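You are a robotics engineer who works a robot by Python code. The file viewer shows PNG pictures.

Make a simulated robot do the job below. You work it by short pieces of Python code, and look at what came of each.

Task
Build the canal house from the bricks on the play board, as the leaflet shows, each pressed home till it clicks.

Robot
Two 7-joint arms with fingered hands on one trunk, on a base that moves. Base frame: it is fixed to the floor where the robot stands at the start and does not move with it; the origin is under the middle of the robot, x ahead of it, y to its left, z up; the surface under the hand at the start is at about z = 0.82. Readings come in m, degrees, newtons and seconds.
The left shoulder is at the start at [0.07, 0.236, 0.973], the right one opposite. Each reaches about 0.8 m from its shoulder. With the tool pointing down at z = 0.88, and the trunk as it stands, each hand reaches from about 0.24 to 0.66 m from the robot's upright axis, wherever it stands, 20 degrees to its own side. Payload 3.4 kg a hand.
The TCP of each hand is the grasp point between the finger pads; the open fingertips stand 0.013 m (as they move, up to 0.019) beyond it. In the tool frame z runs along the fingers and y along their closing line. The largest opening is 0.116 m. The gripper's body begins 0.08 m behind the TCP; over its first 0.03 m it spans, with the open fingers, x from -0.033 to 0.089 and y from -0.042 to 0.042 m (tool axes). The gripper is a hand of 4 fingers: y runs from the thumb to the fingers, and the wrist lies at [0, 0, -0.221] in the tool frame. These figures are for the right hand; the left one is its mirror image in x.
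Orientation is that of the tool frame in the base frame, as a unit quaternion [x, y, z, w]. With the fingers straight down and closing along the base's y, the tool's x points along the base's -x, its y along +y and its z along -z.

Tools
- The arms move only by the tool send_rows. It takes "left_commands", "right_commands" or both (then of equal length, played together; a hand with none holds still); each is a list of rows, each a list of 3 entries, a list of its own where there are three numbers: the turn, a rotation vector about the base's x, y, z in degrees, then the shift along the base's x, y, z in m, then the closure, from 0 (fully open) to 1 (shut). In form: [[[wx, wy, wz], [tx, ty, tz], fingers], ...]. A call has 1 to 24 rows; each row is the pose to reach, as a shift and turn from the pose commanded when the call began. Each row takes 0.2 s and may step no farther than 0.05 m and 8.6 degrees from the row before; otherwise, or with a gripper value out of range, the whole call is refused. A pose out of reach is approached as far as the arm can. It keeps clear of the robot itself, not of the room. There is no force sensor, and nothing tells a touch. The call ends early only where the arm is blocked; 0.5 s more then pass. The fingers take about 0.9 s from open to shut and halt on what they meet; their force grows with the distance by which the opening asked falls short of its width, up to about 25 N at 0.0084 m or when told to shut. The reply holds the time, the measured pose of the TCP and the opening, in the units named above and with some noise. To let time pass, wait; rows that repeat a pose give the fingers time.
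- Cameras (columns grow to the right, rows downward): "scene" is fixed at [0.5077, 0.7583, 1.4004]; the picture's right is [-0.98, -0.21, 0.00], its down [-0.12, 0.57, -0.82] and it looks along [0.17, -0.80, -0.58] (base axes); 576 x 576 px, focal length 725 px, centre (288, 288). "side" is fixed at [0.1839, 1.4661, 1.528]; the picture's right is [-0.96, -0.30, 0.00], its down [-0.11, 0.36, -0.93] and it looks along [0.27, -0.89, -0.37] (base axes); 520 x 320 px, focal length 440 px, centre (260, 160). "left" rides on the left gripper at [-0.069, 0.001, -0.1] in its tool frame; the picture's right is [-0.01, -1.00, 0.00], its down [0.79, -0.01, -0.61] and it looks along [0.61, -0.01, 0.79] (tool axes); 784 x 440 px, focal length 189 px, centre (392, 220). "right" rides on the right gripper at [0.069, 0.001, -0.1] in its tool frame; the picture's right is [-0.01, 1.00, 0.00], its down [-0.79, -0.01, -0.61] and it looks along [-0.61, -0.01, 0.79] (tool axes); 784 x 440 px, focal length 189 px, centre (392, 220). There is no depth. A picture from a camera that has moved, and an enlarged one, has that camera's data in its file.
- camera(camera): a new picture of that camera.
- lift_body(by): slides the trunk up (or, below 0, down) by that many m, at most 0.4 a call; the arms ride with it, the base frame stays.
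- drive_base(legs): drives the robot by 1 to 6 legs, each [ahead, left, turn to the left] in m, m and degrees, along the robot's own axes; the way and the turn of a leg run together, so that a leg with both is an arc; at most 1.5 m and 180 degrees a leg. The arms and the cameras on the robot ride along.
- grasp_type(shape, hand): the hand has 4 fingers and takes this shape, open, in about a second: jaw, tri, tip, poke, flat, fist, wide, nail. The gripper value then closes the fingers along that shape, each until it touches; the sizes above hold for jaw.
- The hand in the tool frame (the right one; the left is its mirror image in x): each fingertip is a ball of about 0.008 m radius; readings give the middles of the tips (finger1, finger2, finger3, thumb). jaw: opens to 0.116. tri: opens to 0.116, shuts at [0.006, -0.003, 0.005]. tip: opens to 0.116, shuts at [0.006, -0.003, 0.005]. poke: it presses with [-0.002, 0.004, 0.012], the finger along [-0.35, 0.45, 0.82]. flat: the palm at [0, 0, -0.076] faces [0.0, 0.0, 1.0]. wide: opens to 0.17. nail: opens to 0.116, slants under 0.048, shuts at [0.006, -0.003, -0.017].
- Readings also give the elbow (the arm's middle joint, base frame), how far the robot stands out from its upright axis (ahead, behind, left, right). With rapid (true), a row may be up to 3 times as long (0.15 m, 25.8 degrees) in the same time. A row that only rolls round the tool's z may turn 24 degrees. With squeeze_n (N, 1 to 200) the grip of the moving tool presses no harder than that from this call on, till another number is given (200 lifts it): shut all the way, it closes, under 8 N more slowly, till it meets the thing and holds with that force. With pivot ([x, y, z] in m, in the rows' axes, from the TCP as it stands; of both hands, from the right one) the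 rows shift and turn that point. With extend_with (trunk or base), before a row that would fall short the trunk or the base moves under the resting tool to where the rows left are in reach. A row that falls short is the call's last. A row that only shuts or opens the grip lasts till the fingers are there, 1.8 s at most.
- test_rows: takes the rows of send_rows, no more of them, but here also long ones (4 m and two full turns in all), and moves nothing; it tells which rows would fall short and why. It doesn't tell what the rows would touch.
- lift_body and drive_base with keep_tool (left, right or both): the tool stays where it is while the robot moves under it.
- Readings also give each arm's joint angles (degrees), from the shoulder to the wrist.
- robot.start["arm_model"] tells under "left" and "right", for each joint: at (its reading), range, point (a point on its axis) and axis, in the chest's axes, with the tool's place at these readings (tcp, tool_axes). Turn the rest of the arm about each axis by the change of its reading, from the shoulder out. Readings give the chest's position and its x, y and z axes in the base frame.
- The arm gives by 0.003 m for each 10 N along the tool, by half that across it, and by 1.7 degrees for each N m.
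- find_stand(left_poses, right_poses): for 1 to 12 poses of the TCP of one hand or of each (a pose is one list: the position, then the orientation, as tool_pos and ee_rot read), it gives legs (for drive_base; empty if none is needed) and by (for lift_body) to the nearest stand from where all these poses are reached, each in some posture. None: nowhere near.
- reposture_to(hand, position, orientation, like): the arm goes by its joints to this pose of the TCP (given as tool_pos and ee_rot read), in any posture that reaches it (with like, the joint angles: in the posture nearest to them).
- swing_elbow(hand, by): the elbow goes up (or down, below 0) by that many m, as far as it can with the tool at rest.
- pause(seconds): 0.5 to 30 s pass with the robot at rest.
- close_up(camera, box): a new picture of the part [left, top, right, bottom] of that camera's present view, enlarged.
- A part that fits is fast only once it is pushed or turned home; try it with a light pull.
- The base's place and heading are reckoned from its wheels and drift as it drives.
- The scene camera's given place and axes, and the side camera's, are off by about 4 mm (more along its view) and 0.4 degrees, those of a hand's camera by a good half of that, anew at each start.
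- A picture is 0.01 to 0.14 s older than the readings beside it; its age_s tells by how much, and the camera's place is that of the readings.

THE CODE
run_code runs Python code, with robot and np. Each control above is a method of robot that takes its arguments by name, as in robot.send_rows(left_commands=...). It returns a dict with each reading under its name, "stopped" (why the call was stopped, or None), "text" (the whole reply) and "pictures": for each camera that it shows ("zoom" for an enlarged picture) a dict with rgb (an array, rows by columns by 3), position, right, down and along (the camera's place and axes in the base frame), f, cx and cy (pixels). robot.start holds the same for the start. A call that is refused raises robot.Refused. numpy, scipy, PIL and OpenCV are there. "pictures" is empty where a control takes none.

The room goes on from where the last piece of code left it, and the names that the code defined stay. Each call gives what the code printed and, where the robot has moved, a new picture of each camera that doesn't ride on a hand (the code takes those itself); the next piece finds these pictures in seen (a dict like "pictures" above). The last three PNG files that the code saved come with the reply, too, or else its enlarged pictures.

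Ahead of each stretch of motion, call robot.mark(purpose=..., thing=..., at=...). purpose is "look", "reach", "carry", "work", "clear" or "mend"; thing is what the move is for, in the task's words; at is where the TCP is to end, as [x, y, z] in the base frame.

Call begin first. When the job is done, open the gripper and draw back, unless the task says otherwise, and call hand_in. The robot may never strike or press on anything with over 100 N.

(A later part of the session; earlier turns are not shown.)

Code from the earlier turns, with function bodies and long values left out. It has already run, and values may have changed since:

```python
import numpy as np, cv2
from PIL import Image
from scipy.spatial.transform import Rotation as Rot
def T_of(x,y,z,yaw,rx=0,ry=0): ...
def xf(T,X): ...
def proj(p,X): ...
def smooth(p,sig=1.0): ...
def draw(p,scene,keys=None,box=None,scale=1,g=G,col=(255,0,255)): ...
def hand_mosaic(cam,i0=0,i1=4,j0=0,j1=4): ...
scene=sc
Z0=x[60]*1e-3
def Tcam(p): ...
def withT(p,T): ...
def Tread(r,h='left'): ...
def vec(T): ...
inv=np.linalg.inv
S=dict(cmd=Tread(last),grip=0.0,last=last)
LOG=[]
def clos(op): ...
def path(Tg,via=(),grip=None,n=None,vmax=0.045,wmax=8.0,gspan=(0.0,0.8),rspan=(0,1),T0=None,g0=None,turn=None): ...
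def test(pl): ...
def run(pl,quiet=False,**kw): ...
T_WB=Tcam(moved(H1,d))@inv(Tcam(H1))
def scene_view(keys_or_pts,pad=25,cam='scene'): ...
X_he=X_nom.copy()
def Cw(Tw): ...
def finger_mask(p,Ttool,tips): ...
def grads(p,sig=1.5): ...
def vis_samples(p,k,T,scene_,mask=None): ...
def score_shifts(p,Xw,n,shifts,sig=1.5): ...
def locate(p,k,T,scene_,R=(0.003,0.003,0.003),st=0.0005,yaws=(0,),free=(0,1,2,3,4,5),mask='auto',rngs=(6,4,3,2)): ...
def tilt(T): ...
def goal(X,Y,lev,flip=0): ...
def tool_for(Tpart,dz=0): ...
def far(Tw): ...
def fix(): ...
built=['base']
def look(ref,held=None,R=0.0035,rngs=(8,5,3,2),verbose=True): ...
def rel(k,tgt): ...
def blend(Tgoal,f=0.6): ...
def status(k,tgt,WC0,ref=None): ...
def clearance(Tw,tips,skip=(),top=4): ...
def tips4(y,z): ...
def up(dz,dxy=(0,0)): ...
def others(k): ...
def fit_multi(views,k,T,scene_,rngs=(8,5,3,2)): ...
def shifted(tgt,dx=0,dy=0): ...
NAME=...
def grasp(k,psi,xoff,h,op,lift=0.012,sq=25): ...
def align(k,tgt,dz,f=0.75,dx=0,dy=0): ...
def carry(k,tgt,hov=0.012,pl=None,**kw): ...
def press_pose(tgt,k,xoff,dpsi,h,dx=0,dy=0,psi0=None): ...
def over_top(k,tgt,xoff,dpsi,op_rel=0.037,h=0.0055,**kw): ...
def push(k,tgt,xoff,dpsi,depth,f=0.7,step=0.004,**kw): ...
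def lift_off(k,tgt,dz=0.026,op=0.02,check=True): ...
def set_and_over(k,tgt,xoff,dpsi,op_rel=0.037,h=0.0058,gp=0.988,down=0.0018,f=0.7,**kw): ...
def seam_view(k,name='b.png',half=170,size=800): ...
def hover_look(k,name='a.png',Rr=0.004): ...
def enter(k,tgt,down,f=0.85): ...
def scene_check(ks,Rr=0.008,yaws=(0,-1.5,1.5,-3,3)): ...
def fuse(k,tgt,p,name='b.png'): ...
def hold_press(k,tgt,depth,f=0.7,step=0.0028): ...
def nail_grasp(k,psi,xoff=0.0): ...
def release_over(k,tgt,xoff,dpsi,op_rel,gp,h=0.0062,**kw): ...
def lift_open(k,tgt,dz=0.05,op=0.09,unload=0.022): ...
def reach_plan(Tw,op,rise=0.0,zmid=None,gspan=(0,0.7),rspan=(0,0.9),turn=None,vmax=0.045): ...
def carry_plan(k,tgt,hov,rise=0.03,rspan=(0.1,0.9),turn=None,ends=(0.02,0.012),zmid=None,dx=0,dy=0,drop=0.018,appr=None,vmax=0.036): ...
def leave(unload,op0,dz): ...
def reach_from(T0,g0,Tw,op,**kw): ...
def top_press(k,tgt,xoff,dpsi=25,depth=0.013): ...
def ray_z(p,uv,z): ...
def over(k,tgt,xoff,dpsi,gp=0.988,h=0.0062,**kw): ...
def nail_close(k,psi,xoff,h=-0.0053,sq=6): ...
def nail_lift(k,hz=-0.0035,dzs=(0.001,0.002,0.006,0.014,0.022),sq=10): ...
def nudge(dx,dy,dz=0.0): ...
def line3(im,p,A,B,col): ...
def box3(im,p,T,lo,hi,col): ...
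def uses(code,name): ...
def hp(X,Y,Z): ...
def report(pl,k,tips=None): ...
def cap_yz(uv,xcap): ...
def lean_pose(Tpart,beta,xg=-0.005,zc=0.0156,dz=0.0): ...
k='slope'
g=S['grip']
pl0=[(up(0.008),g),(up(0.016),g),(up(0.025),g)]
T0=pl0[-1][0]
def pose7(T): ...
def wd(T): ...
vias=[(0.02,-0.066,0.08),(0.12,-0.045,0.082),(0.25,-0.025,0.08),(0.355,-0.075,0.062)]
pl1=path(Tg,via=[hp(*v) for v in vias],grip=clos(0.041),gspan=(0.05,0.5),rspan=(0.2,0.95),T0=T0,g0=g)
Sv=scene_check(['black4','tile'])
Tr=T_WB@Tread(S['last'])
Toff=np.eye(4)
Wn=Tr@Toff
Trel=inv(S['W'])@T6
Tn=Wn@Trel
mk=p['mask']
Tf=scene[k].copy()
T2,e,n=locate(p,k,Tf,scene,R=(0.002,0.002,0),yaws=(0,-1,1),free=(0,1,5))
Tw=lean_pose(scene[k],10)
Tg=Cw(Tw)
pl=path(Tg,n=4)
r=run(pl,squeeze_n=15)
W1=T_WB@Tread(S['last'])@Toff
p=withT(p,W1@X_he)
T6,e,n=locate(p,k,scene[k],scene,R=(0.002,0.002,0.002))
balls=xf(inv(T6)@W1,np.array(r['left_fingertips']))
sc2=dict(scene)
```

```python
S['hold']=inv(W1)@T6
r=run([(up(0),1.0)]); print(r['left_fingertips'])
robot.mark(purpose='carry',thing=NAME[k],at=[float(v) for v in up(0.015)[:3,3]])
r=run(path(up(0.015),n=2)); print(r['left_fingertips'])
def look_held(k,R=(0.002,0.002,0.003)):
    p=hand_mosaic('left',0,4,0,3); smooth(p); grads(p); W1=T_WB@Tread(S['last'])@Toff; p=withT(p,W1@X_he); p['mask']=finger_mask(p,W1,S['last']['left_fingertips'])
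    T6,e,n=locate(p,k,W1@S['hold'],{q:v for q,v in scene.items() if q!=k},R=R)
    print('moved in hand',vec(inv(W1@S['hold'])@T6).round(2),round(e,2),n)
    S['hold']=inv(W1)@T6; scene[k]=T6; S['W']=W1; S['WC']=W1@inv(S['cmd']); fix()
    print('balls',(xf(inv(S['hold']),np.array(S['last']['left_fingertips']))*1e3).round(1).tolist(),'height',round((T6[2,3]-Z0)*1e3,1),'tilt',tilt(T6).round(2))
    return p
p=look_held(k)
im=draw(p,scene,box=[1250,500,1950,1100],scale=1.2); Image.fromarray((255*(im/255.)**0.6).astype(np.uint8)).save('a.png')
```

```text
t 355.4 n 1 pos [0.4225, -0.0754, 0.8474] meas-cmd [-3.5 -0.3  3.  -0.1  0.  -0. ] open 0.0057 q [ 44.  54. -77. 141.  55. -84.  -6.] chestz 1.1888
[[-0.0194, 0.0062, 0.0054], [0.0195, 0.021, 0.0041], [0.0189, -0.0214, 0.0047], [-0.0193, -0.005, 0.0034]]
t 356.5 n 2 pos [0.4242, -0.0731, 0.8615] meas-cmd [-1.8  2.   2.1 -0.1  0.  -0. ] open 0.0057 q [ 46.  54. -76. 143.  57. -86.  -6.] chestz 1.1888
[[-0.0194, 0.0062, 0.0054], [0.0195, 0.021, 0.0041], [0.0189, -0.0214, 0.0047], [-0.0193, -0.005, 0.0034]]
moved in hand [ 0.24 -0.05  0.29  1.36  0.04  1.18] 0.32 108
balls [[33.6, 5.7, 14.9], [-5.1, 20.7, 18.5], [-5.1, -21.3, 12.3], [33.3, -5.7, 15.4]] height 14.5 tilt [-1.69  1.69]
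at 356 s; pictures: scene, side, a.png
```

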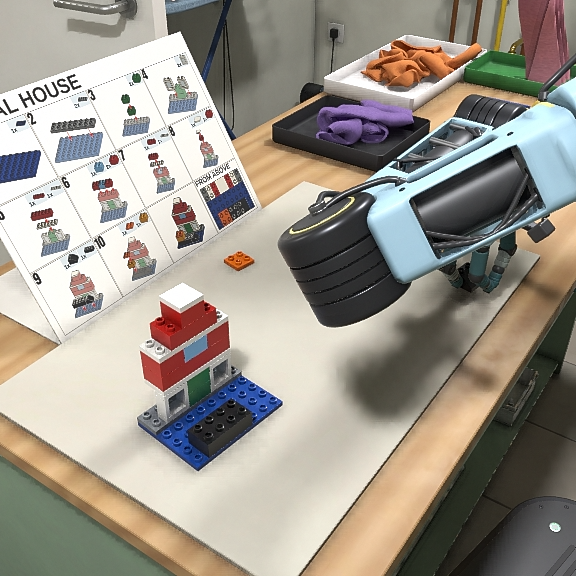

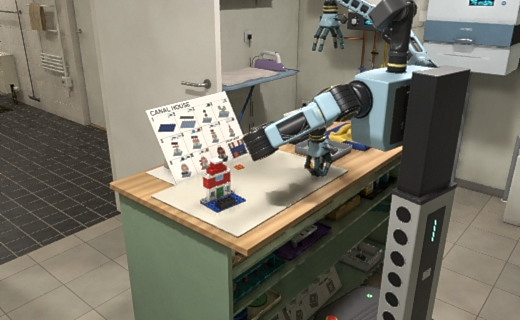

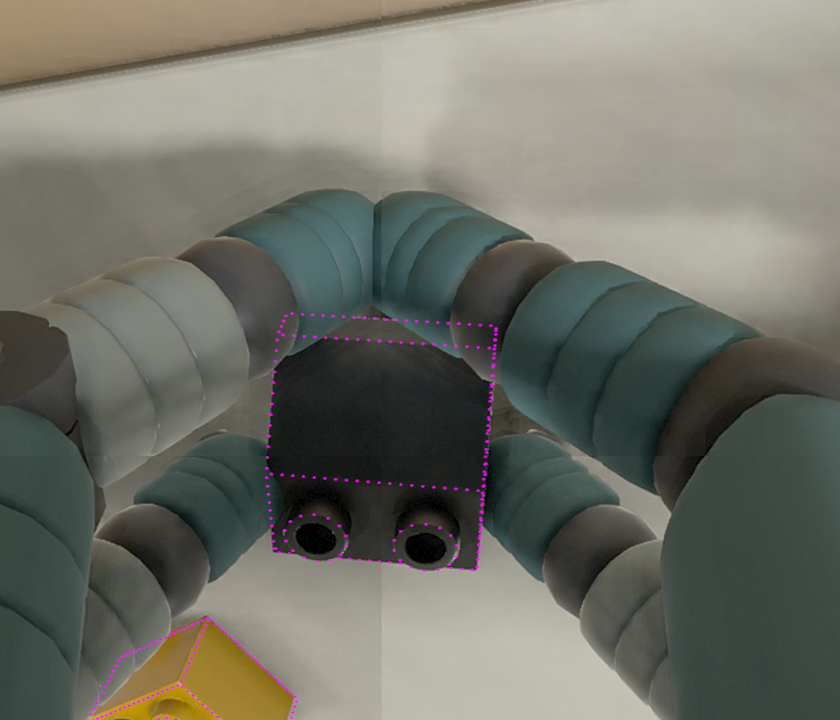

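```python
tgt=(2,-2,1,0)
def beta_now():
    z=-inv(S['hold'])[:3,2]; return np.degrees(np.arctan2(-z[1],z[2]))
def slope_pose(h,dx=0,dy=0,alpha=14.5):
    gam=alpha-beta_now(); A=np.eye(4); A[:3,3]=[0,-0.008,0]; R=np.eye(4); R[:3,:3]=Rot.from_euler('x',gam,degrees=True).as_matrix()
    T=shifted(tgt,dx,dy)@A@R@inv(A); T[2,3]+=h; return T
print(beta_now())
Tg=far(tool_for(slope_pose(0.013,0.007,-0.006))); e_=xf(inv(scene['base']),tool_for(slope_pose(0.013,0.007,-0.006))[None,:3,3])[0]; print(e_)
vias=[(0.37,-0.075,0.05),(0.25,-0.025,0.064),(0.135,-0.052,0.064),tuple(e_+[0.022,-0.012,0.012])]
pl=path(Tg,via=[hp(*v) for v in vias],rspan=(0.05,0.85),vmax=0.04)
report(pl,k); print([wd(T) for T,_ in pl])
for h,dx,dy in ((0.013,0.007,-0.006),(0.0055,0,0),(0.003,0,0)):
    T=tool_for(slope_pose(h,dx,dy)); print(clearance(T,S['last']['left_fingertips'],skip=[k],top=3),clearance(T,tips4(0.028,0.005),skip=[k],top=2))
```

```text
7.6206741440677845
[ 0.0531 -0.0413  0.0397]
rows 18 left hand would fall short: row 11, 12, 13 (row 11: joint 4 at its end (1 is at the shoulder); short by 0.028 m and 8.0 degrees; another posture of the arm reaches the last pose; with extend_with the robot looks for a place from which the rows are in reach)
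part [61.7, 59.1, 60.8, 69.4, 88.0, 107.4, 129.2, 155.0, 140.1, 113.7, 88.7, 65.1, 45.3, 28.5, 20.7, 13.9, 8.4, 6.7] 10.1
hand [(63.7, 'yellow'), (61.0, 'yellow'), (61.0, 'yellow'), (68.9, 'yellow'), (83.5, 'yellow'), (105.6, 'yellow'), (127.1, 'yellow'), (147.6, 'yellow'), (135.5, 'base'), (115.0, 'base'), (93.7, 'base'), (73.6, 'base'), (57.1, 'base'), (39.2, 'whiteB'), (24.8, 'whiteB'), (17.5, 'redC'), (12.4, 'redC'), (10.3, 'redC')] (10.3, 'redC')
[0.247, 0.247, 0.246, 0.246, 0.246, 0.246, 0.247, 0.248, 0.244, 0.239, 0.236, 0.235, 0.24, 0.251, 0.267, 0.282, 0.292, 0.296]
[(11.3, 'redC'), (11.9, 'whiteB'), (14.3, 'red4')] [(9.5, 'redC'), (9.7, 'whiteB')]
[(5.1, 'black4'), (5.3, 'redC'), (6.5, 'red6')] [(3.5, 'redC'), (4.9, 'red6')]
[(4.8, 'black4'), (5.3, 'redC'), (5.7, 'red6')] [(3.5, 'redC'), (4.6, 'red6')]
at 356 s; pictures: scene, side
```

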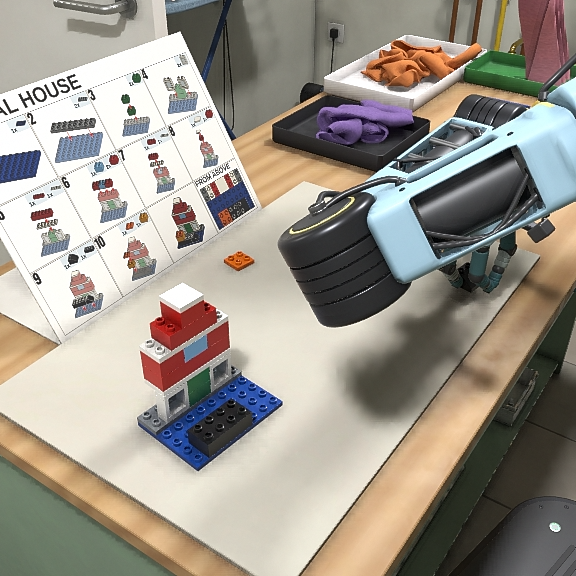

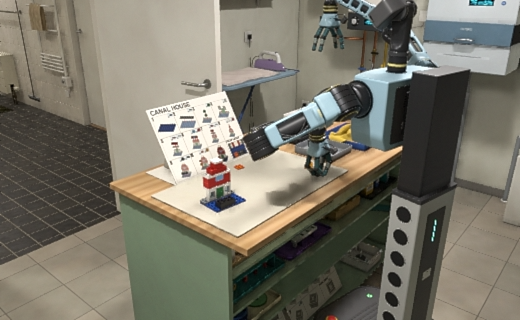

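```python
AL=13.5
Th=tool_for(slope_pose(0.013,0.007,-0.006,AL)); Tg=far(Th); e_=xf(inv(scene['base']),Th[None,:3,3])[0]
vias=[(0.372,-0.068,0.046),(0.25,0.002,0.054),(0.14,-0.028,0.056),tuple(e_+[0.024,-0.004,0.01])]
pl=path(Tg,via=[hp(*v) for v in vias],rspan=(0.05,0.88),vmax=0.04)
report(pl,k); print([wd(T) for T,_ in pl])
```

```text
rows 17 every row is in reach
part [61.3, 57.3, 56.7, 62.7, 81.7, 101.2, 127.3, 142.9, 130.7, 102.7, 75.5, 49.8, 27.2, 18.5, 13.7, 8.7, 6.7] 10.4
hand [(63.1, 'yellow'), (58.5, 'yellow'), (55.7, 'yellow'), (60.3, 'yellow'), (76.2, 'yellow'), (99.3, 'yellow'), (118.6, 'yellow'), (143.8, 'yellow'), (125.7, 'base'), (103.6, 'base'), (80.5, 'base'), (57.7, 'base'), (38.2, 'base'), (19.5, 'whiteB'), (12.9, 'redC'), (10.5, 'redC'), (9.1, 'redC')] (9.1, 'redC')
[0.247, 0.249, 0.253, 0.26, 0.265, 0.27, 0.275, 0.277, 0.273, 0.267, 0.263, 0.262, 0.265, 0.272, 0.284, 0.294, 0.298]
at 356 s; pictures: scene, side
```

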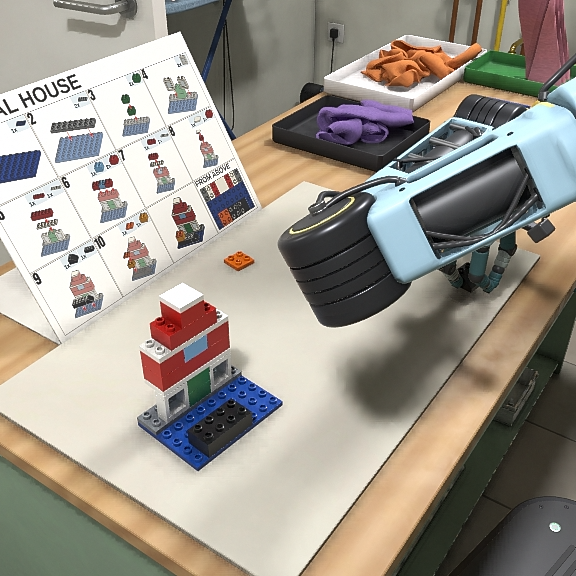

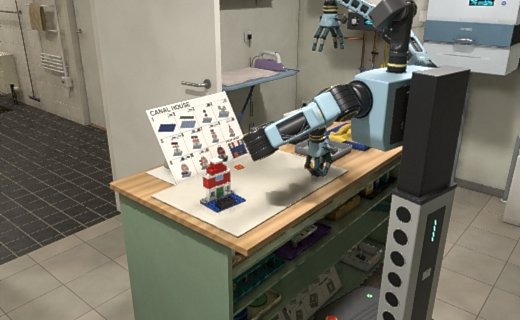

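```python
p=carry(k,tgt,pl=pl,hov=0.013)
fuse(k,tgt,p); print(beta_now(),vec(inv(slope_pose(0,0,0,AL))@scene[k]).round(2))
im=np.array(Image.open('b.png')); Image.fromarray((255*(im/255.)**0.6).astype(np.uint8)).save('b.png')
```

```text
t 361.1 n 17 pos [0.6403, 0.1913, 0.8653] meas-cmd [-3.6  0.1  0.4 -0.2 -0.1 -0.1] open 0.0057 q [ 39. 118. -75. 132.  76. -40.  29.] chestz 1.1857
look: shift mm [ 1.15  0.93 -0.75] deg [ 0.06 -0.48 -0.11] err 0.32 962 W [0.645  0.1895 0.8666] -120.56 W-read [ 2.1  0.9 -0.2]
held: moved in hand [-0.12  0.4  -0.12] hold [13.83 -1.47 19.53] err 0.38 102
rel [ 6.51 -6.17 13.03  8.27  0.38 -0.81]
fused rel [ 7.12 -6.12 13.57  8.73 -0.5  -0.99] 0.35 [155, 103] base in scene view [-0.05 -0.02 -0.03]
5.023523163434337 [ 7.12 -4.14 13.15  0.25 -0.57 -0.95]
at 361 s; pictures: scene, side, a.png, b.png
```

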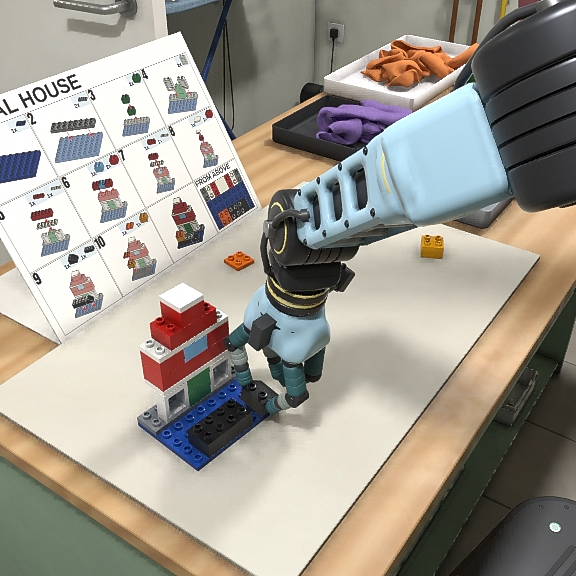

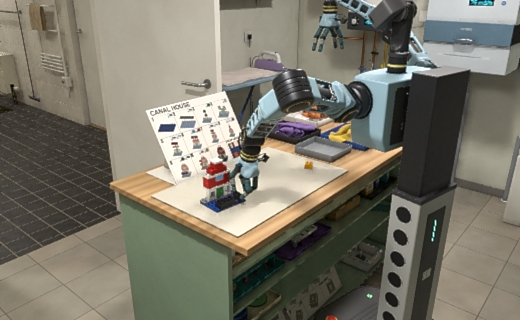

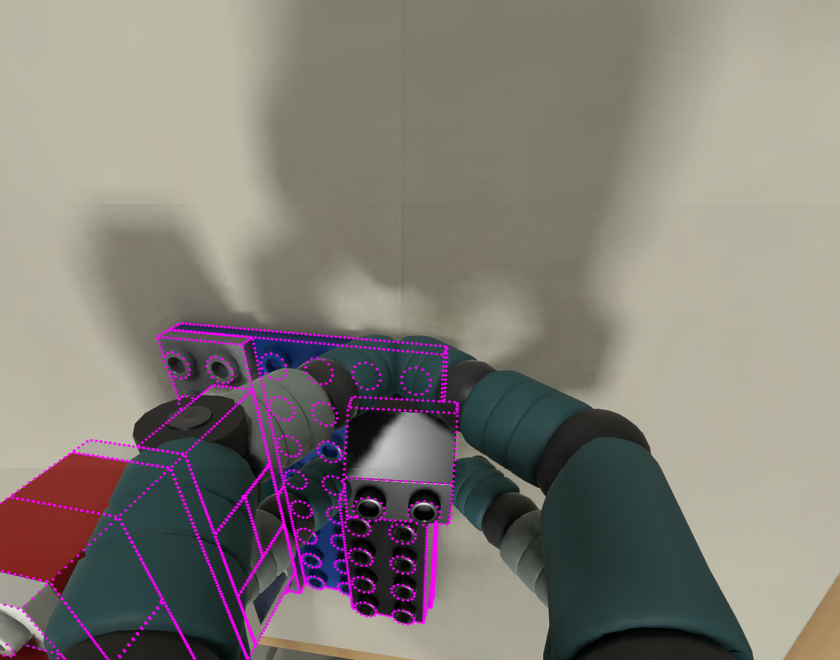

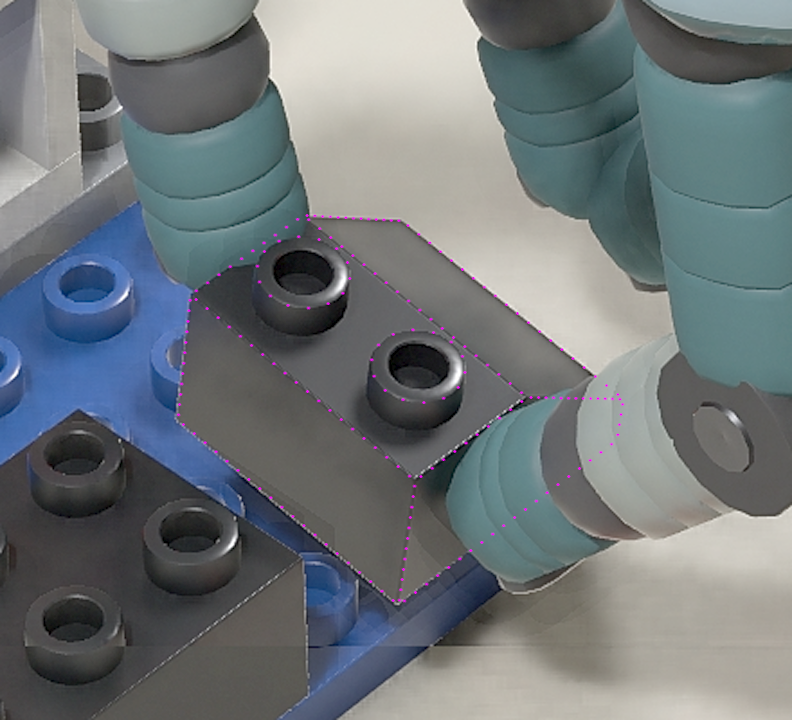

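```python
pts=xf(S['W'],np.array([[0.03,0.046,-0.04],[0.03,-0.046,-0.04],[0.019,0,0.02]]))
Sv=scene_view(pts,pad=18); im=Sv['rgb'].copy()
for sg in (1,-1):
  for (xc,y_,z_),col in (((0.028,0.0453,-0.0374),(255,0,0)),((0.030,0.0431,-0.0406),(0,255,0)),((0.032,0.0408,-0.0437),(0,128,255))):
    uv=proj(Sv,xf(S['W'],np.array([[xc,sg*y_,z_]])))[0]; cv2.circle(im,tuple(np.round(uv).astype(int)),2,col,-1)
    if xc==0.028:
        a=np.radians(np.arange(0,360,15)); ring=np.c_[np.full(len(a),xc),sg*y_+0.009*np.cos(a),z_+0.009*np.sin(a)]
        for uv in proj(Sv,xf(S['W'],ring)): cv2.circle(im,tuple(np.round(uv).astype(int)),1,col,-1)
uv=proj(Sv,pts); lo=(uv.min(0)-90).astype(int).clip(0); hi=(uv.max(0)+90).astype(int)
c=im[lo[1]:hi[1],lo[0]:hi[0]]; print(c.shape); Image.fromarray((255*(c/255.)**0.7).astype(np.uint8)).resize((int(c.shape[1]*1.6),int(c.shape[0]*1.6)),Image.LANCZOS).save('a.png')
```

```text
(522, 555, 3)
at 361 s; pictures: a.png
```

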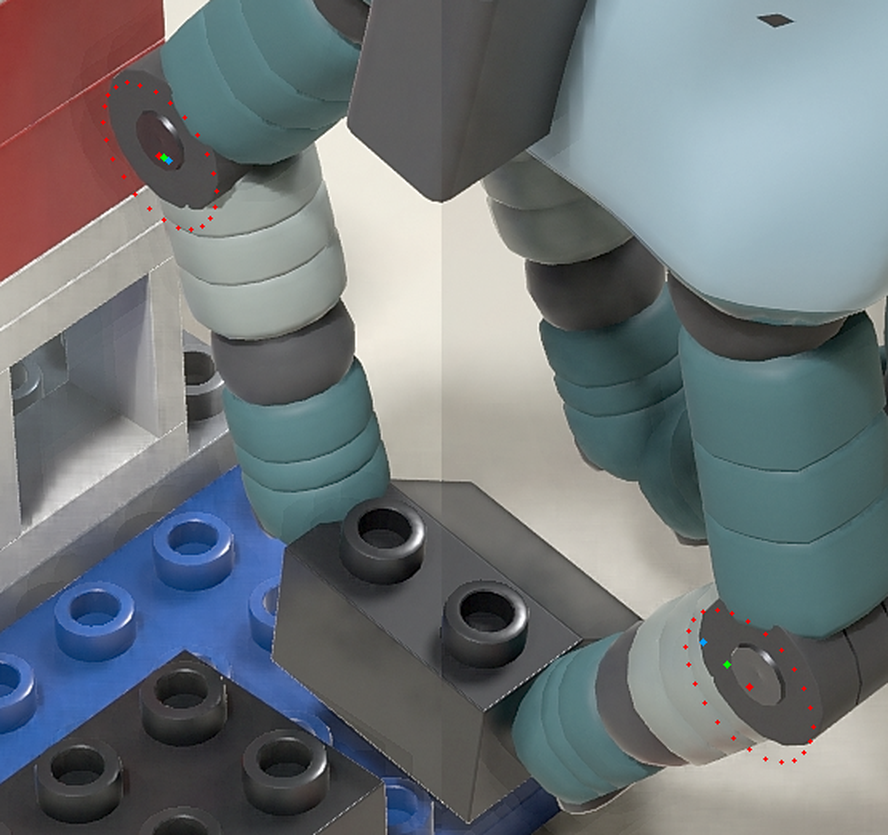

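```python
AL=11.0
def slope_state(p):
    fuse(k,tgt,p)
    T=inv(goal(*tgt))@scene[k]; pts=xf(T,np.array([[0,-0.008,0],[0,0.008,0]]))*1e3
    print('beta',round(beta_now(),1),'front row (dx,dy,h)',(pts[0]-[0,-8,0]).round(2),'back row',(pts[1]-[0,8,0]).round(2))
    kn=xf(inv(scene['base'])@S['W'],np.array([[0.019,0.0453,-0.039]]))[0]; print('knuckle gap',round((0.0163-kn[1]-0.009)*1e3,1))
    im=np.array(Image.open('b.png')); Image.fromarray((255*(im/255.)**0.6).astype(np.uint8)).save('b.png')
Tg=blend(Cw(tool_for(slope_pose(0.0064,0.0004,0,AL))),0.93)
run(path(Tg,n=3)); p=look(built,held=k,verbose=False); slope_state(p)
```

```text
t 362.1 n 3 pos [0.6486, 0.194, 0.8601] meas-cmd [-4.1  0.7  1.5 -0.3  0.2  0.2] open 0.0057 q [ 38. 114. -73. 128.  79. -44.  28.] chestz 1.1857
fused rel [ 1.05 -0.38  7.41  6.08 -0.4   0.22] 0.32 [128, 102] base in scene view [-0.04  0.   -0.02]
beta 4.8 front row (dx,dy,h) [ 1.09 -0.34  6.56] back row [ 1.02 -0.43  8.25]
knuckle gap 5.0
at 362 s; pictures: scene, side, b.png
```

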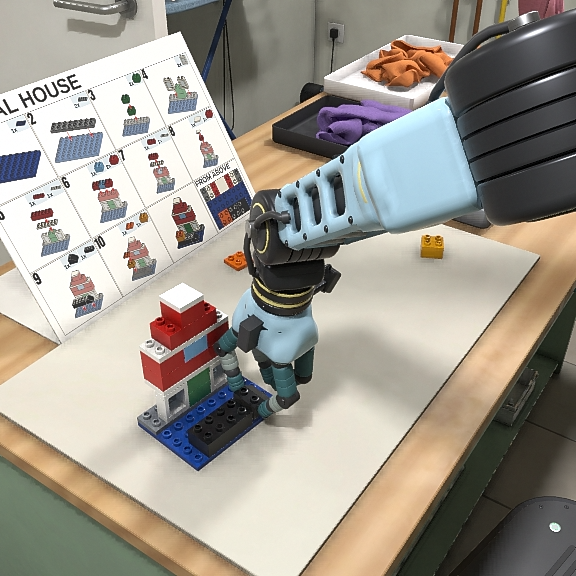

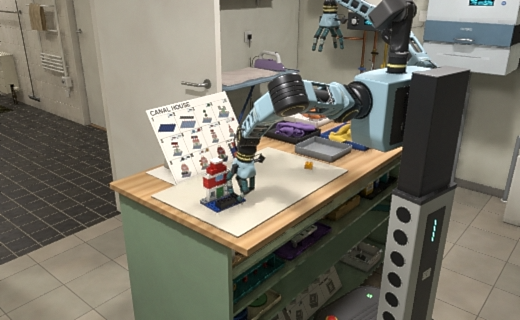

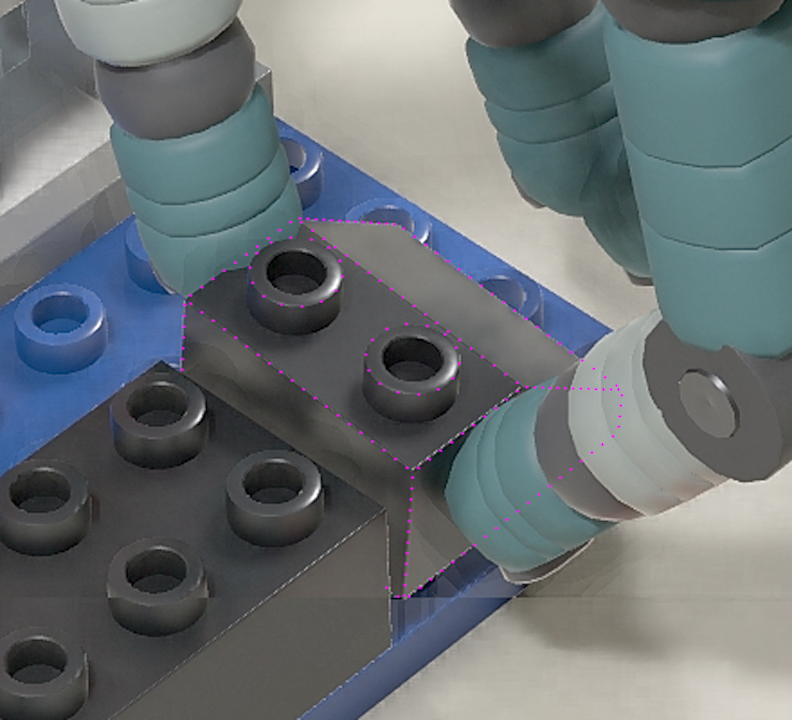

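```python
AL=10.3
S['WCfree']=S['WC'].copy(); g=S['grip']
Td=blend(Cw(tool_for(slope_pose(0.0020,0,0,AL))),0.85); z0=S['cmd'][2,3]; pl=[]
for s in (0.2,0.6,1.0):
    T=Td.copy(); T[2,3]=z0+(Td[2,3]-z0)*s; pl.append((T,g))
run(pl); p=status(k,tgt,S['WCfree']); slope_state(p)
```

```text
t 363.1 n 3 pos [0.6503, 0.1942, 0.856] meas-cmd [-3.1  0.4  2.1 -0.3 -0.1 -0.1] open 0.0057 q [ 38. 114. -73. 128.  78. -44.  28.] chestz 1.1857
rel [ 0.22 -0.07  4.2   5.55 -1.31 -0.33] give [0.  0.3 1.2] hold [12.9 -1.1 18.8] tips [[-0.0194, 0.0062, 0.0054], [0.0195, 0.021, 0.0041], [0.0185, -0.0206, 0.0037], [-0.0193, -0.005, 0.0034]]
fused rel [ 0.46 -0.09  4.32  5.54 -1.92 -0.43] 0.33 [121, 99] base in scene view [-0.04  0.01 -0.  ]
beta 5.0 front row (dx,dy,h) [ 0.42 -0.06  3.54] back row [ 0.51 -0.13  5.09]
knuckle gap 4.3
at 363 s; pictures: scene, side, b.png
```

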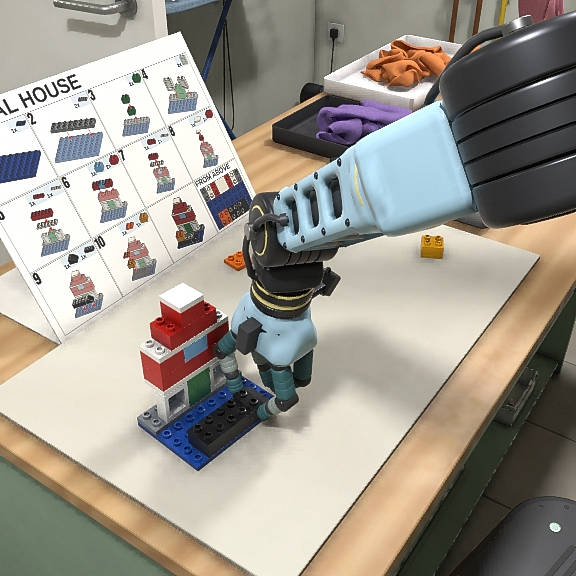

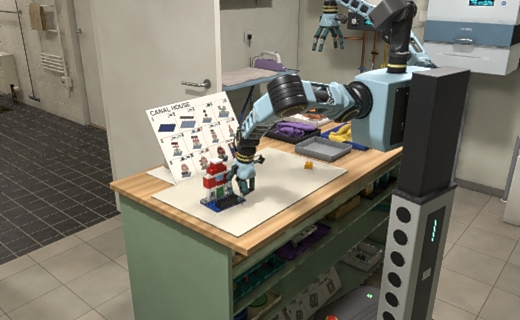

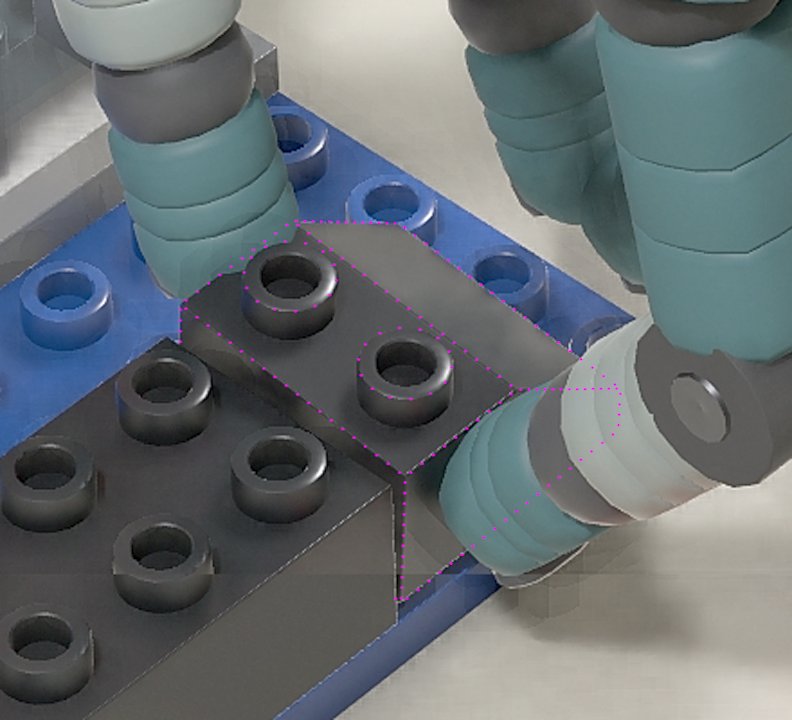

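```python
r=run([(up(0),clos(0.040))]); print(r['left_fingertips'])
p=look(built,verbose=False)
T,e,n=locate(p,k,shifted(tgt)@T_of(0,0,0.0033,0),{q:v for q,v in scene.items() if q!=k},R=(0.002,0.002,0.002)); scene[k]=T; print(rel(k,tgt),e,n)
slope_state(p)
```

```text
t 364.2 n 1 pos [0.6491, 0.1953, 0.8548] meas-cmd [-4.3  1.5  0.9 -0.1  0.1 -0.2] open 0.0398 q [ 38. 114. -73. 128.  78. -44.  28.] chestz 1.1857
[[-0.0189, 0.0284, 0.005], [0.0186, 0.0285, 0.0036], [0.0192, -0.0294, 0.004], [-0.0198, -0.0276, 0.0053]]
[-0.21 -0.48  3.4   2.59 -3.81  1.47] 0.37078420201880996 197
fused rel [ 0.22 -0.49  3.28  2.5  -5.66  1.4 ] 0.39 [111, 182] base in scene view [-0.03  0.01 -0.  ]
beta 8.2 front row (dx,dy,h) [ 0.43 -0.48  2.94] back row [ 0.01 -0.5   3.61]
knuckle gap 4.5
at 364 s; pictures: scene, side, b.png
```

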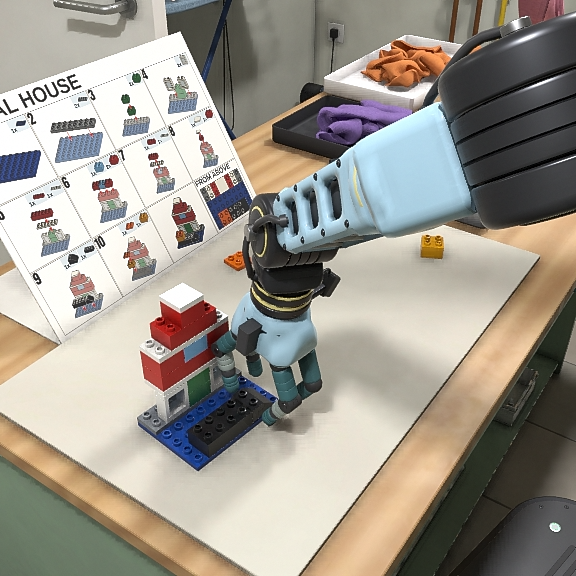

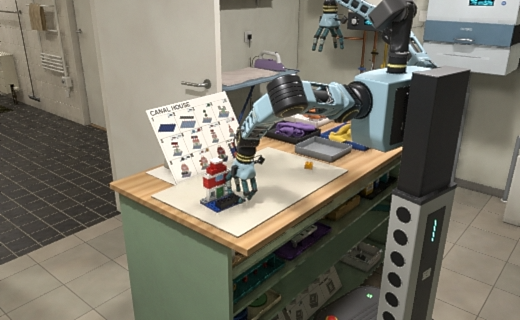

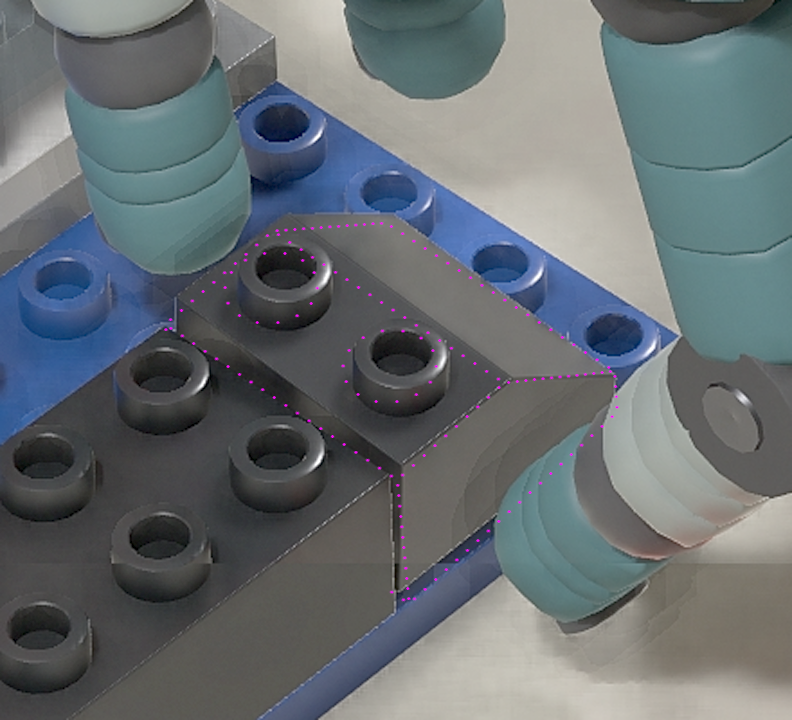

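```python
def slope_multi(p,starts):
    pts=np.array([xf(scene['base'],np.array([[x_,y_,0]]))[0] for x_ in(-0.064,0.064) for y_ in(-0.048,0.048)]+[goal(*tgt)[:3,3]+[0,0,0.025]])
    Sv=scene_view(pts,pad=6); smooth(Sv); grads(Sv); mk=finger_mask(Sv,S['W'],S['last']['left_fingertips']); Sv['mask']=mk
    Tb,e,n=locate(Sv,'base',scene['base'],scene,R=(0.003,0.003,0),free=(0,1,5)); print('base',vec(inv(scene['base'])@Tb)[[0,1,5]].round(2))
    Sv=withT(Sv,scene['base']@inv(Tb)@Tcam(Sv)); res=[]
    for (dx,dy,h,rx,ry) in starts:
        T=shifted(tgt,dx*1e-3,dy*1e-3); T[2,3]+=h*1e-3; T[:3,:3]=T[:3,:3]@Rot.from_rotvec(np.radians([rx,ry,0])).as_matrix()
        T,e,n=fit_multi([(Sv,mk),(p,p['mask'])],k,T,{q:v for q,v in scene.items() if q!=k},rngs=(5,4,3,2))
        sc_=0
        for v_,m_ in ((Sv,mk),(p,p['mask'])):
            Xw,nn=vis_samples(v_,k,T,scene,m_); sc_+=float(score_shifts(v_,Xw,nn,np.zeros((1,3)))[0])
        res.append((sc_,T)); scene[k]=T; print(rel(k,tgt),round(e,2),n,round(sc_,2))
    scene[k]=max(res,key=lambda x:x[0])[1]
    c=proj(Sv,scene[k][:3,3]+[0,0,0.01])[0]
    im=draw(Sv,scene,keys=[k],box=[c[0]-170,c[1]-150,c[0]+170,c[1]+150],scale=2.4); Image.fromarray((255*(im/255.)**0.6).astype(np.uint8)).save('b.png')
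    c=proj(p,scene[k][:3,3]+[0,0,0.01])[0]
    im=draw(p,scene,keys=[k,'black4'],box=[c[0]-200,c[1]-170,c[0]+200,c[1]+170],scale=2.0); Image.fromarray((255*(im/255.)**0.6).astype(np.uint8)).save('a.png')
slope_multi(p,[(0.3,-0.1,4.2,5.5,-1.5),(0,-0.5,3.8,4,0),(0,-0.5,3.6,2.5,0),(0,0,3.2,0,0)])
```

```text
base [-0.03  0.01  0.  ]
[ 0.41 -0.14  4.25  4.89 -2.3  -0.25] 0.32 [178, 179] 4.23
[ 0.41 -0.14  4.25  4.89 -2.3  -0.25] 0.33 [178, 178] 4.23
[ 0.41 -0.15  4.26  4.84 -2.3  -0.26] 0.33 [178, 177] 4.22
[ 0.67 -0.22  3.91  2.1  -2.27 -2.09] 0.44 [139, 109] 2.98
at 364 s; pictures: b.png, a.png
```

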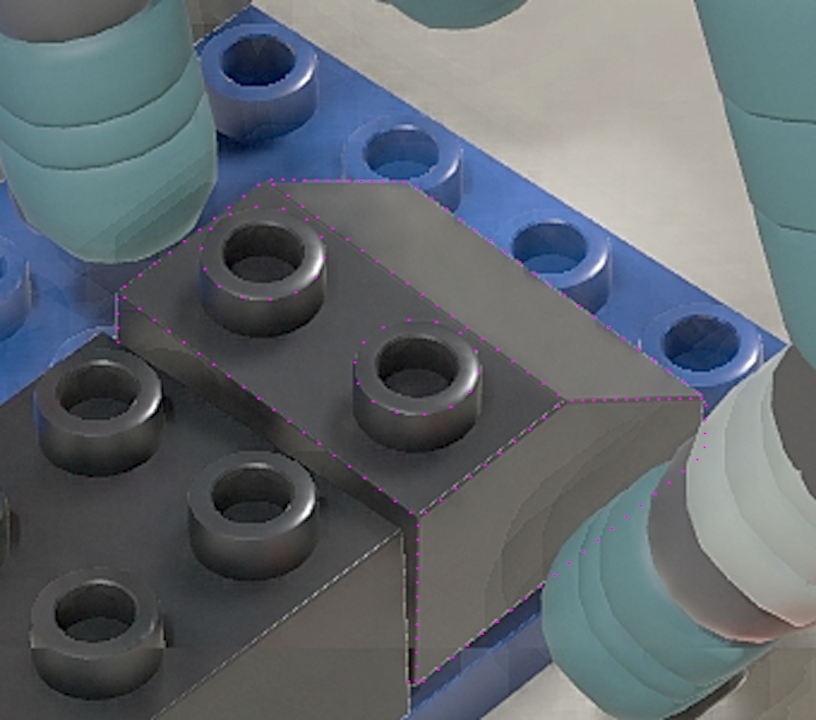

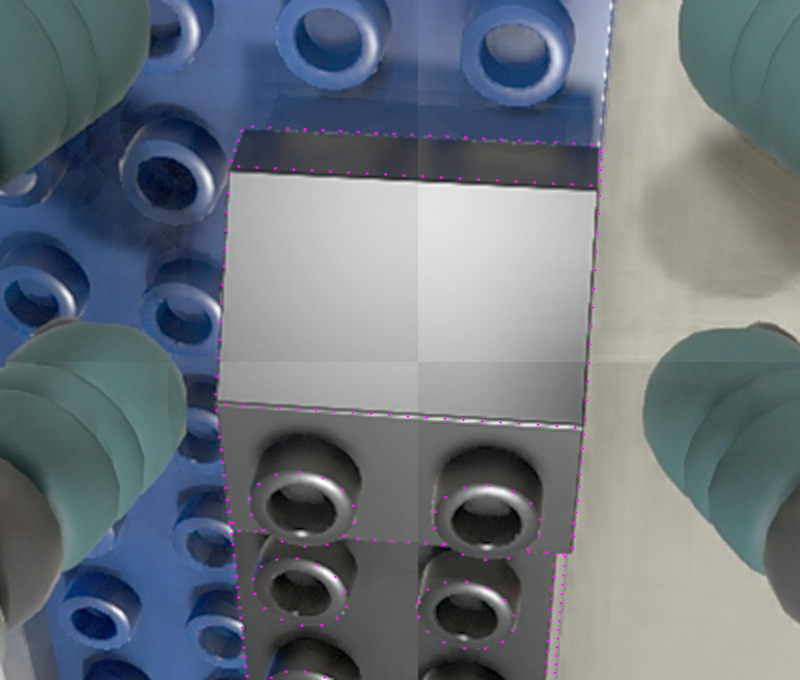

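```python
def slope_press_pose(h,lean=3.0,xg=-0.0048,dy=-0.0005):
    Gt=shifted(tgt,0,dy); return lean_pose(Gt,lean,xg=xg,zc=0.0234+0.0108+h)
Tp=slope_press_pose(0.0072); Tg=Cw(Tp); dz=Tg[2,3]-S['cmd'][2,3]; print(dz)
g=S['grip']; fw=scene['base'][:3,:3]@np.array([0,-0.0015,0])
pl=[(up(dz*0.5,fw[:2]*0.6),g),(up(dz+0.001,fw[:2]),g),(up(dz+0.001,fw[:2]),0.988)]
pl2=path(Tg,T0=pl[-1][0],g0=0.988,n=2)
print(test(pl+pl2).split('\n')[0],clearance(Tp,tips4(0.008,0.005),skip=[k]),clearance(slope_press_pose(-0.005),tips4(0.005,0.003),skip=[k]))
robot.mark(purpose='work',thing='press the '+NAME[k]+' home',at=[float(v) for v in Tg[:3,3]-[0,0,0.0072]])
r=run(pl); print(r['left_fingertips'])
if max(abs(t[1]) for t in r['left_fingertips'])<0.013:
    r=run(pl2); print(r['left_fingertips'])
    p=look(built,verbose=False); S['WCfree']=S['WC'].copy()
    print('tool off',(xf(inv(scene['base']),S['W'][None,:3,3])-xf(inv(scene['base']),Tp[None,:3,3]))*1e3)
    slope_multi(p,[(0.4,-0.1,4.2,4.9,-2.3),(0,0,3.2,0,0)])
```

```text
0.024206418255662276
every row is in reach [(1.2, 'redC'), (2.3, 'whiteB'), (5.1, 'red4'), (5.7, 'lblue')] [(1.7, 'redC'), (1.8, 'red6'), (6.1, 'lblue'), (8.0, 'whiteB')]
t 367.2 n 3 pos [0.6499, 0.1952, 0.8802] meas-cmd [-2.2  0.7  1.1 -0.1  0.1 -0.2] open 0.0001 q [ 39. 117. -70. 130.  82. -47.  26.] chestz 1.1857
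[[-0.0186, 0.0045, 0.0058], [0.0189, 0.008, 0.0006], [0.0183, -0.0029, 0.0019], [-0.019, -0.0052, 0.0037]]
t 368.2 n 2 pos [0.6509, 0.1913, 0.8794] meas-cmd [-3.9 -0.6  1.3 -0.1  0.3  0. ] open 0.0001 q [ 39. 111. -65. 124.  89. -58.  23.] chestz 1.1857
[[-0.0186, 0.0045, 0.0058], [0.0189, 0.008, 0.0006], [0.0183, -0.0029, 0.0019], [-0.019, -0.0052, 0.0037]]
tool off [[ 1.2058  0.9892 -0.2395]]
base [-0.04  0.02  0.01]
[ 0.43 -0.06  4.26  5.06 -2.49  0.05] 0.28 [184, 51] 4.3
[ 0.86 -0.36  3.64  1.33 -2.42 -2.33] 0.35 [147, 36] 3.28
at 368 s; pictures: scene, side, b.png, a.png
```

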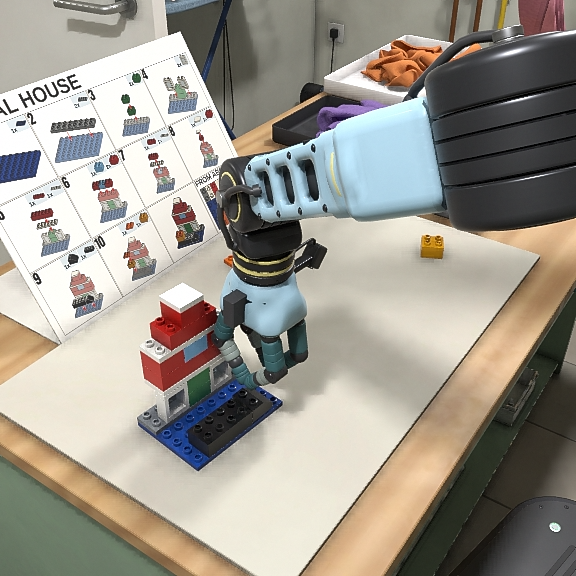

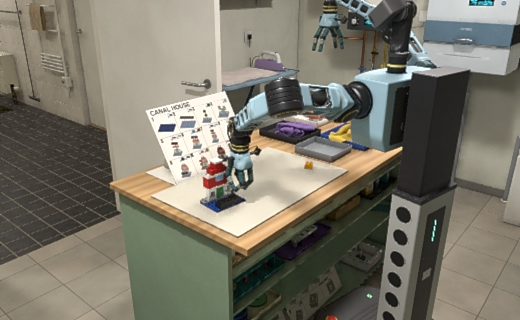

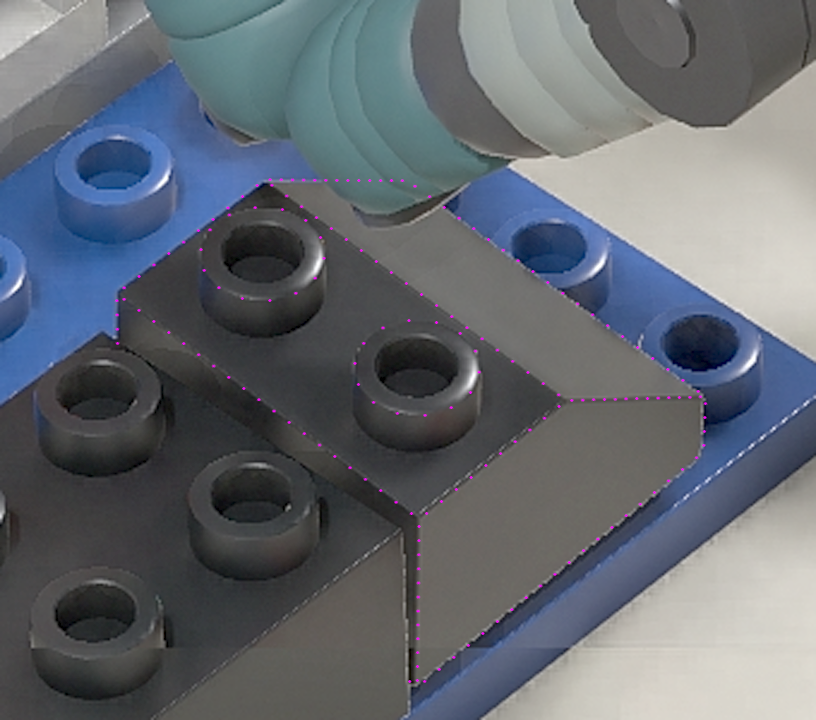

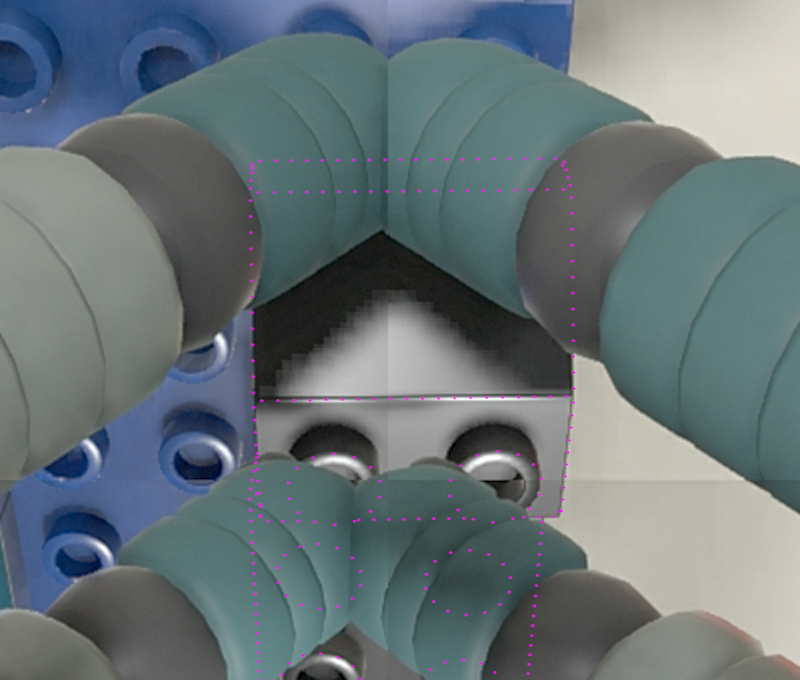

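```python
def slope_push(h,step=0.0035,first=None):
    S['WC']=S['WCfree']; Tg=Cw(slope_press_pose(h,dy=-0.003)); z0=S['cmd'][2,3]; n=int(np.ceil((z0-Tg[2,3])/step)); pl=[]
    zs=([z0-first] if first else [])+[z0+(Tg[2,3]-z0)*i/n for i in range(1,n+1)]
    for z_ in zs:
        T=Tg.copy(); T[2,3]=z_; pl.append((T,S['grip']))
    r=run(pl); p=look(built,verbose=False)
    print('give',((S['W'][:3,3]-(S['WCfree']@S['cmd'])[:3,3])*1e3).round(1),r['left_fingertips'])
    return p
p=slope_push(-0.005,first=0.0015)
slope_multi(p,[(0.4,-0.1,4.0,4.5,-2.3),(0,0,3.0,0,0),(0,0,1.5,2,-2),(0,0,0,0,0)])
```

```text
t 369.7 n 5 pos [0.6497, 0.1943, 0.8708] meas-cmd [-2.6 -0.4  4.7  0.1 -0.1 -0. ] open 0.0005 q [ 38. 110. -66. 124.  88. -56.  23.] chestz 1.186
give [0.6 0.2 3. ] [[-0.0186, 0.0045, 0.0058], [0.0189, 0.008, 0.0006], [0.0183, -0.0029, 0.0019], [-0.019, -0.0052, 0.0037]]
base [-0.05  0.01  0.01]
[ 0.68  0.14  3.06  0.43 -2.71  0.11] 0.3 [129, 34] 4.06
[ 0.67  0.17  3.03  0.23 -2.69  0.06] 0.26 [130, 35] 4.01
[-1.03 -0.71  1.49  0.03 -0.84  0.22] 0.32 [89, 25] 3.05
[ 0.19 -0.32  0.4  -1.11 -1.65 -0.97] 0.3 [93, 28] 2.34
at 370 s; pictures: scene, side, b.png, a.png
```

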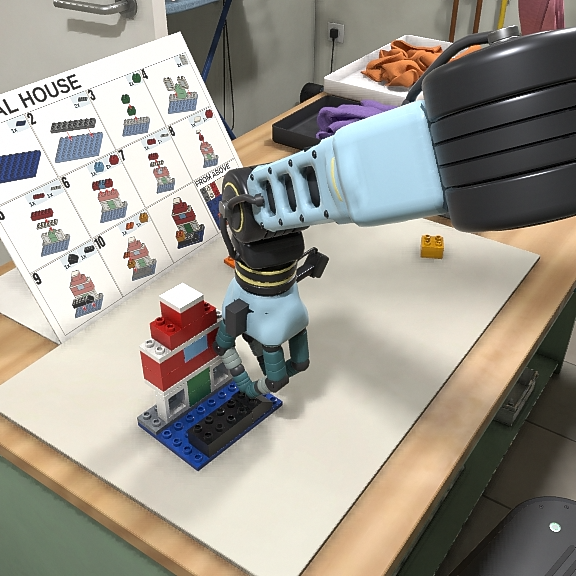

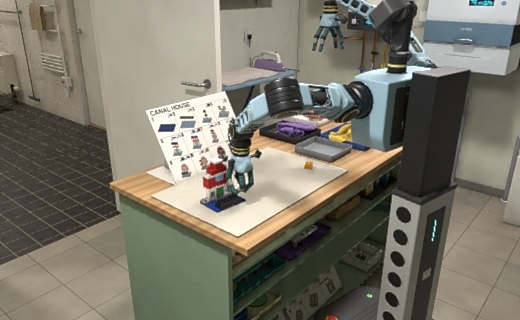

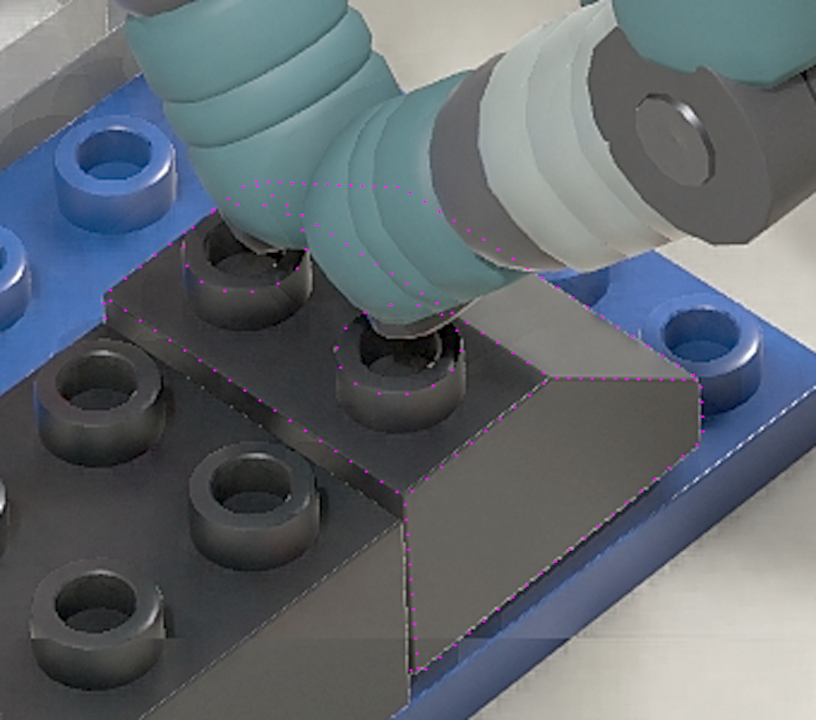

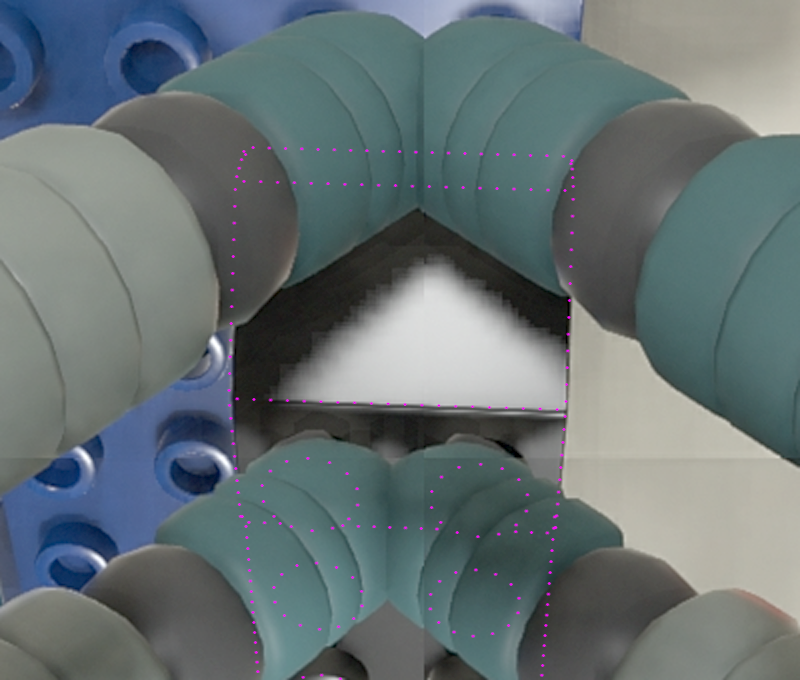

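```python
p=slope_push(-0.0145)
slope_multi(p,[(0.6,0.1,2.8,0,-3),(0.6,0,1.5,0,-4),(0.2,0,0.8,0,-2),(0,0,0,0,0)])
```

```text
t 370.7 n 3 pos [0.6494, 0.1946, 0.8675] meas-cmd [-2.9 -0.1 10.9  0.5 -0.5  0. ] open 0.0009 q [ 37. 110. -67. 124.  86. -56.  24.] chestz 1.1868
give [-0.1 -0.2  8.7] [[-0.0186, 0.0045, 0.0058], [0.0189, 0.008, 0.0006], [0.0186, -0.0017, 0.0011], [-0.019, -0.0052, 0.0037]]
base [-0.06 -0.02 -0.01]
[ 0.33 -0.01  2.75  0.03 -4.01  0.06] 0.26 [64, 23] 2.53
[ 0.22 -0.27  0.46 -0.6  -1.66 -0.13] 0.32 [123, 36] 3.98
[ 0.22 -0.27  0.47 -0.59 -1.67 -0.13] 0.33 [123, 36] 3.97
[ 0.66  0.23  0.01  0.3  -1.02  0.09] 0.28 [122, 34] 4.07
at 371 s; pictures: scene, side, b.png, a.png
```

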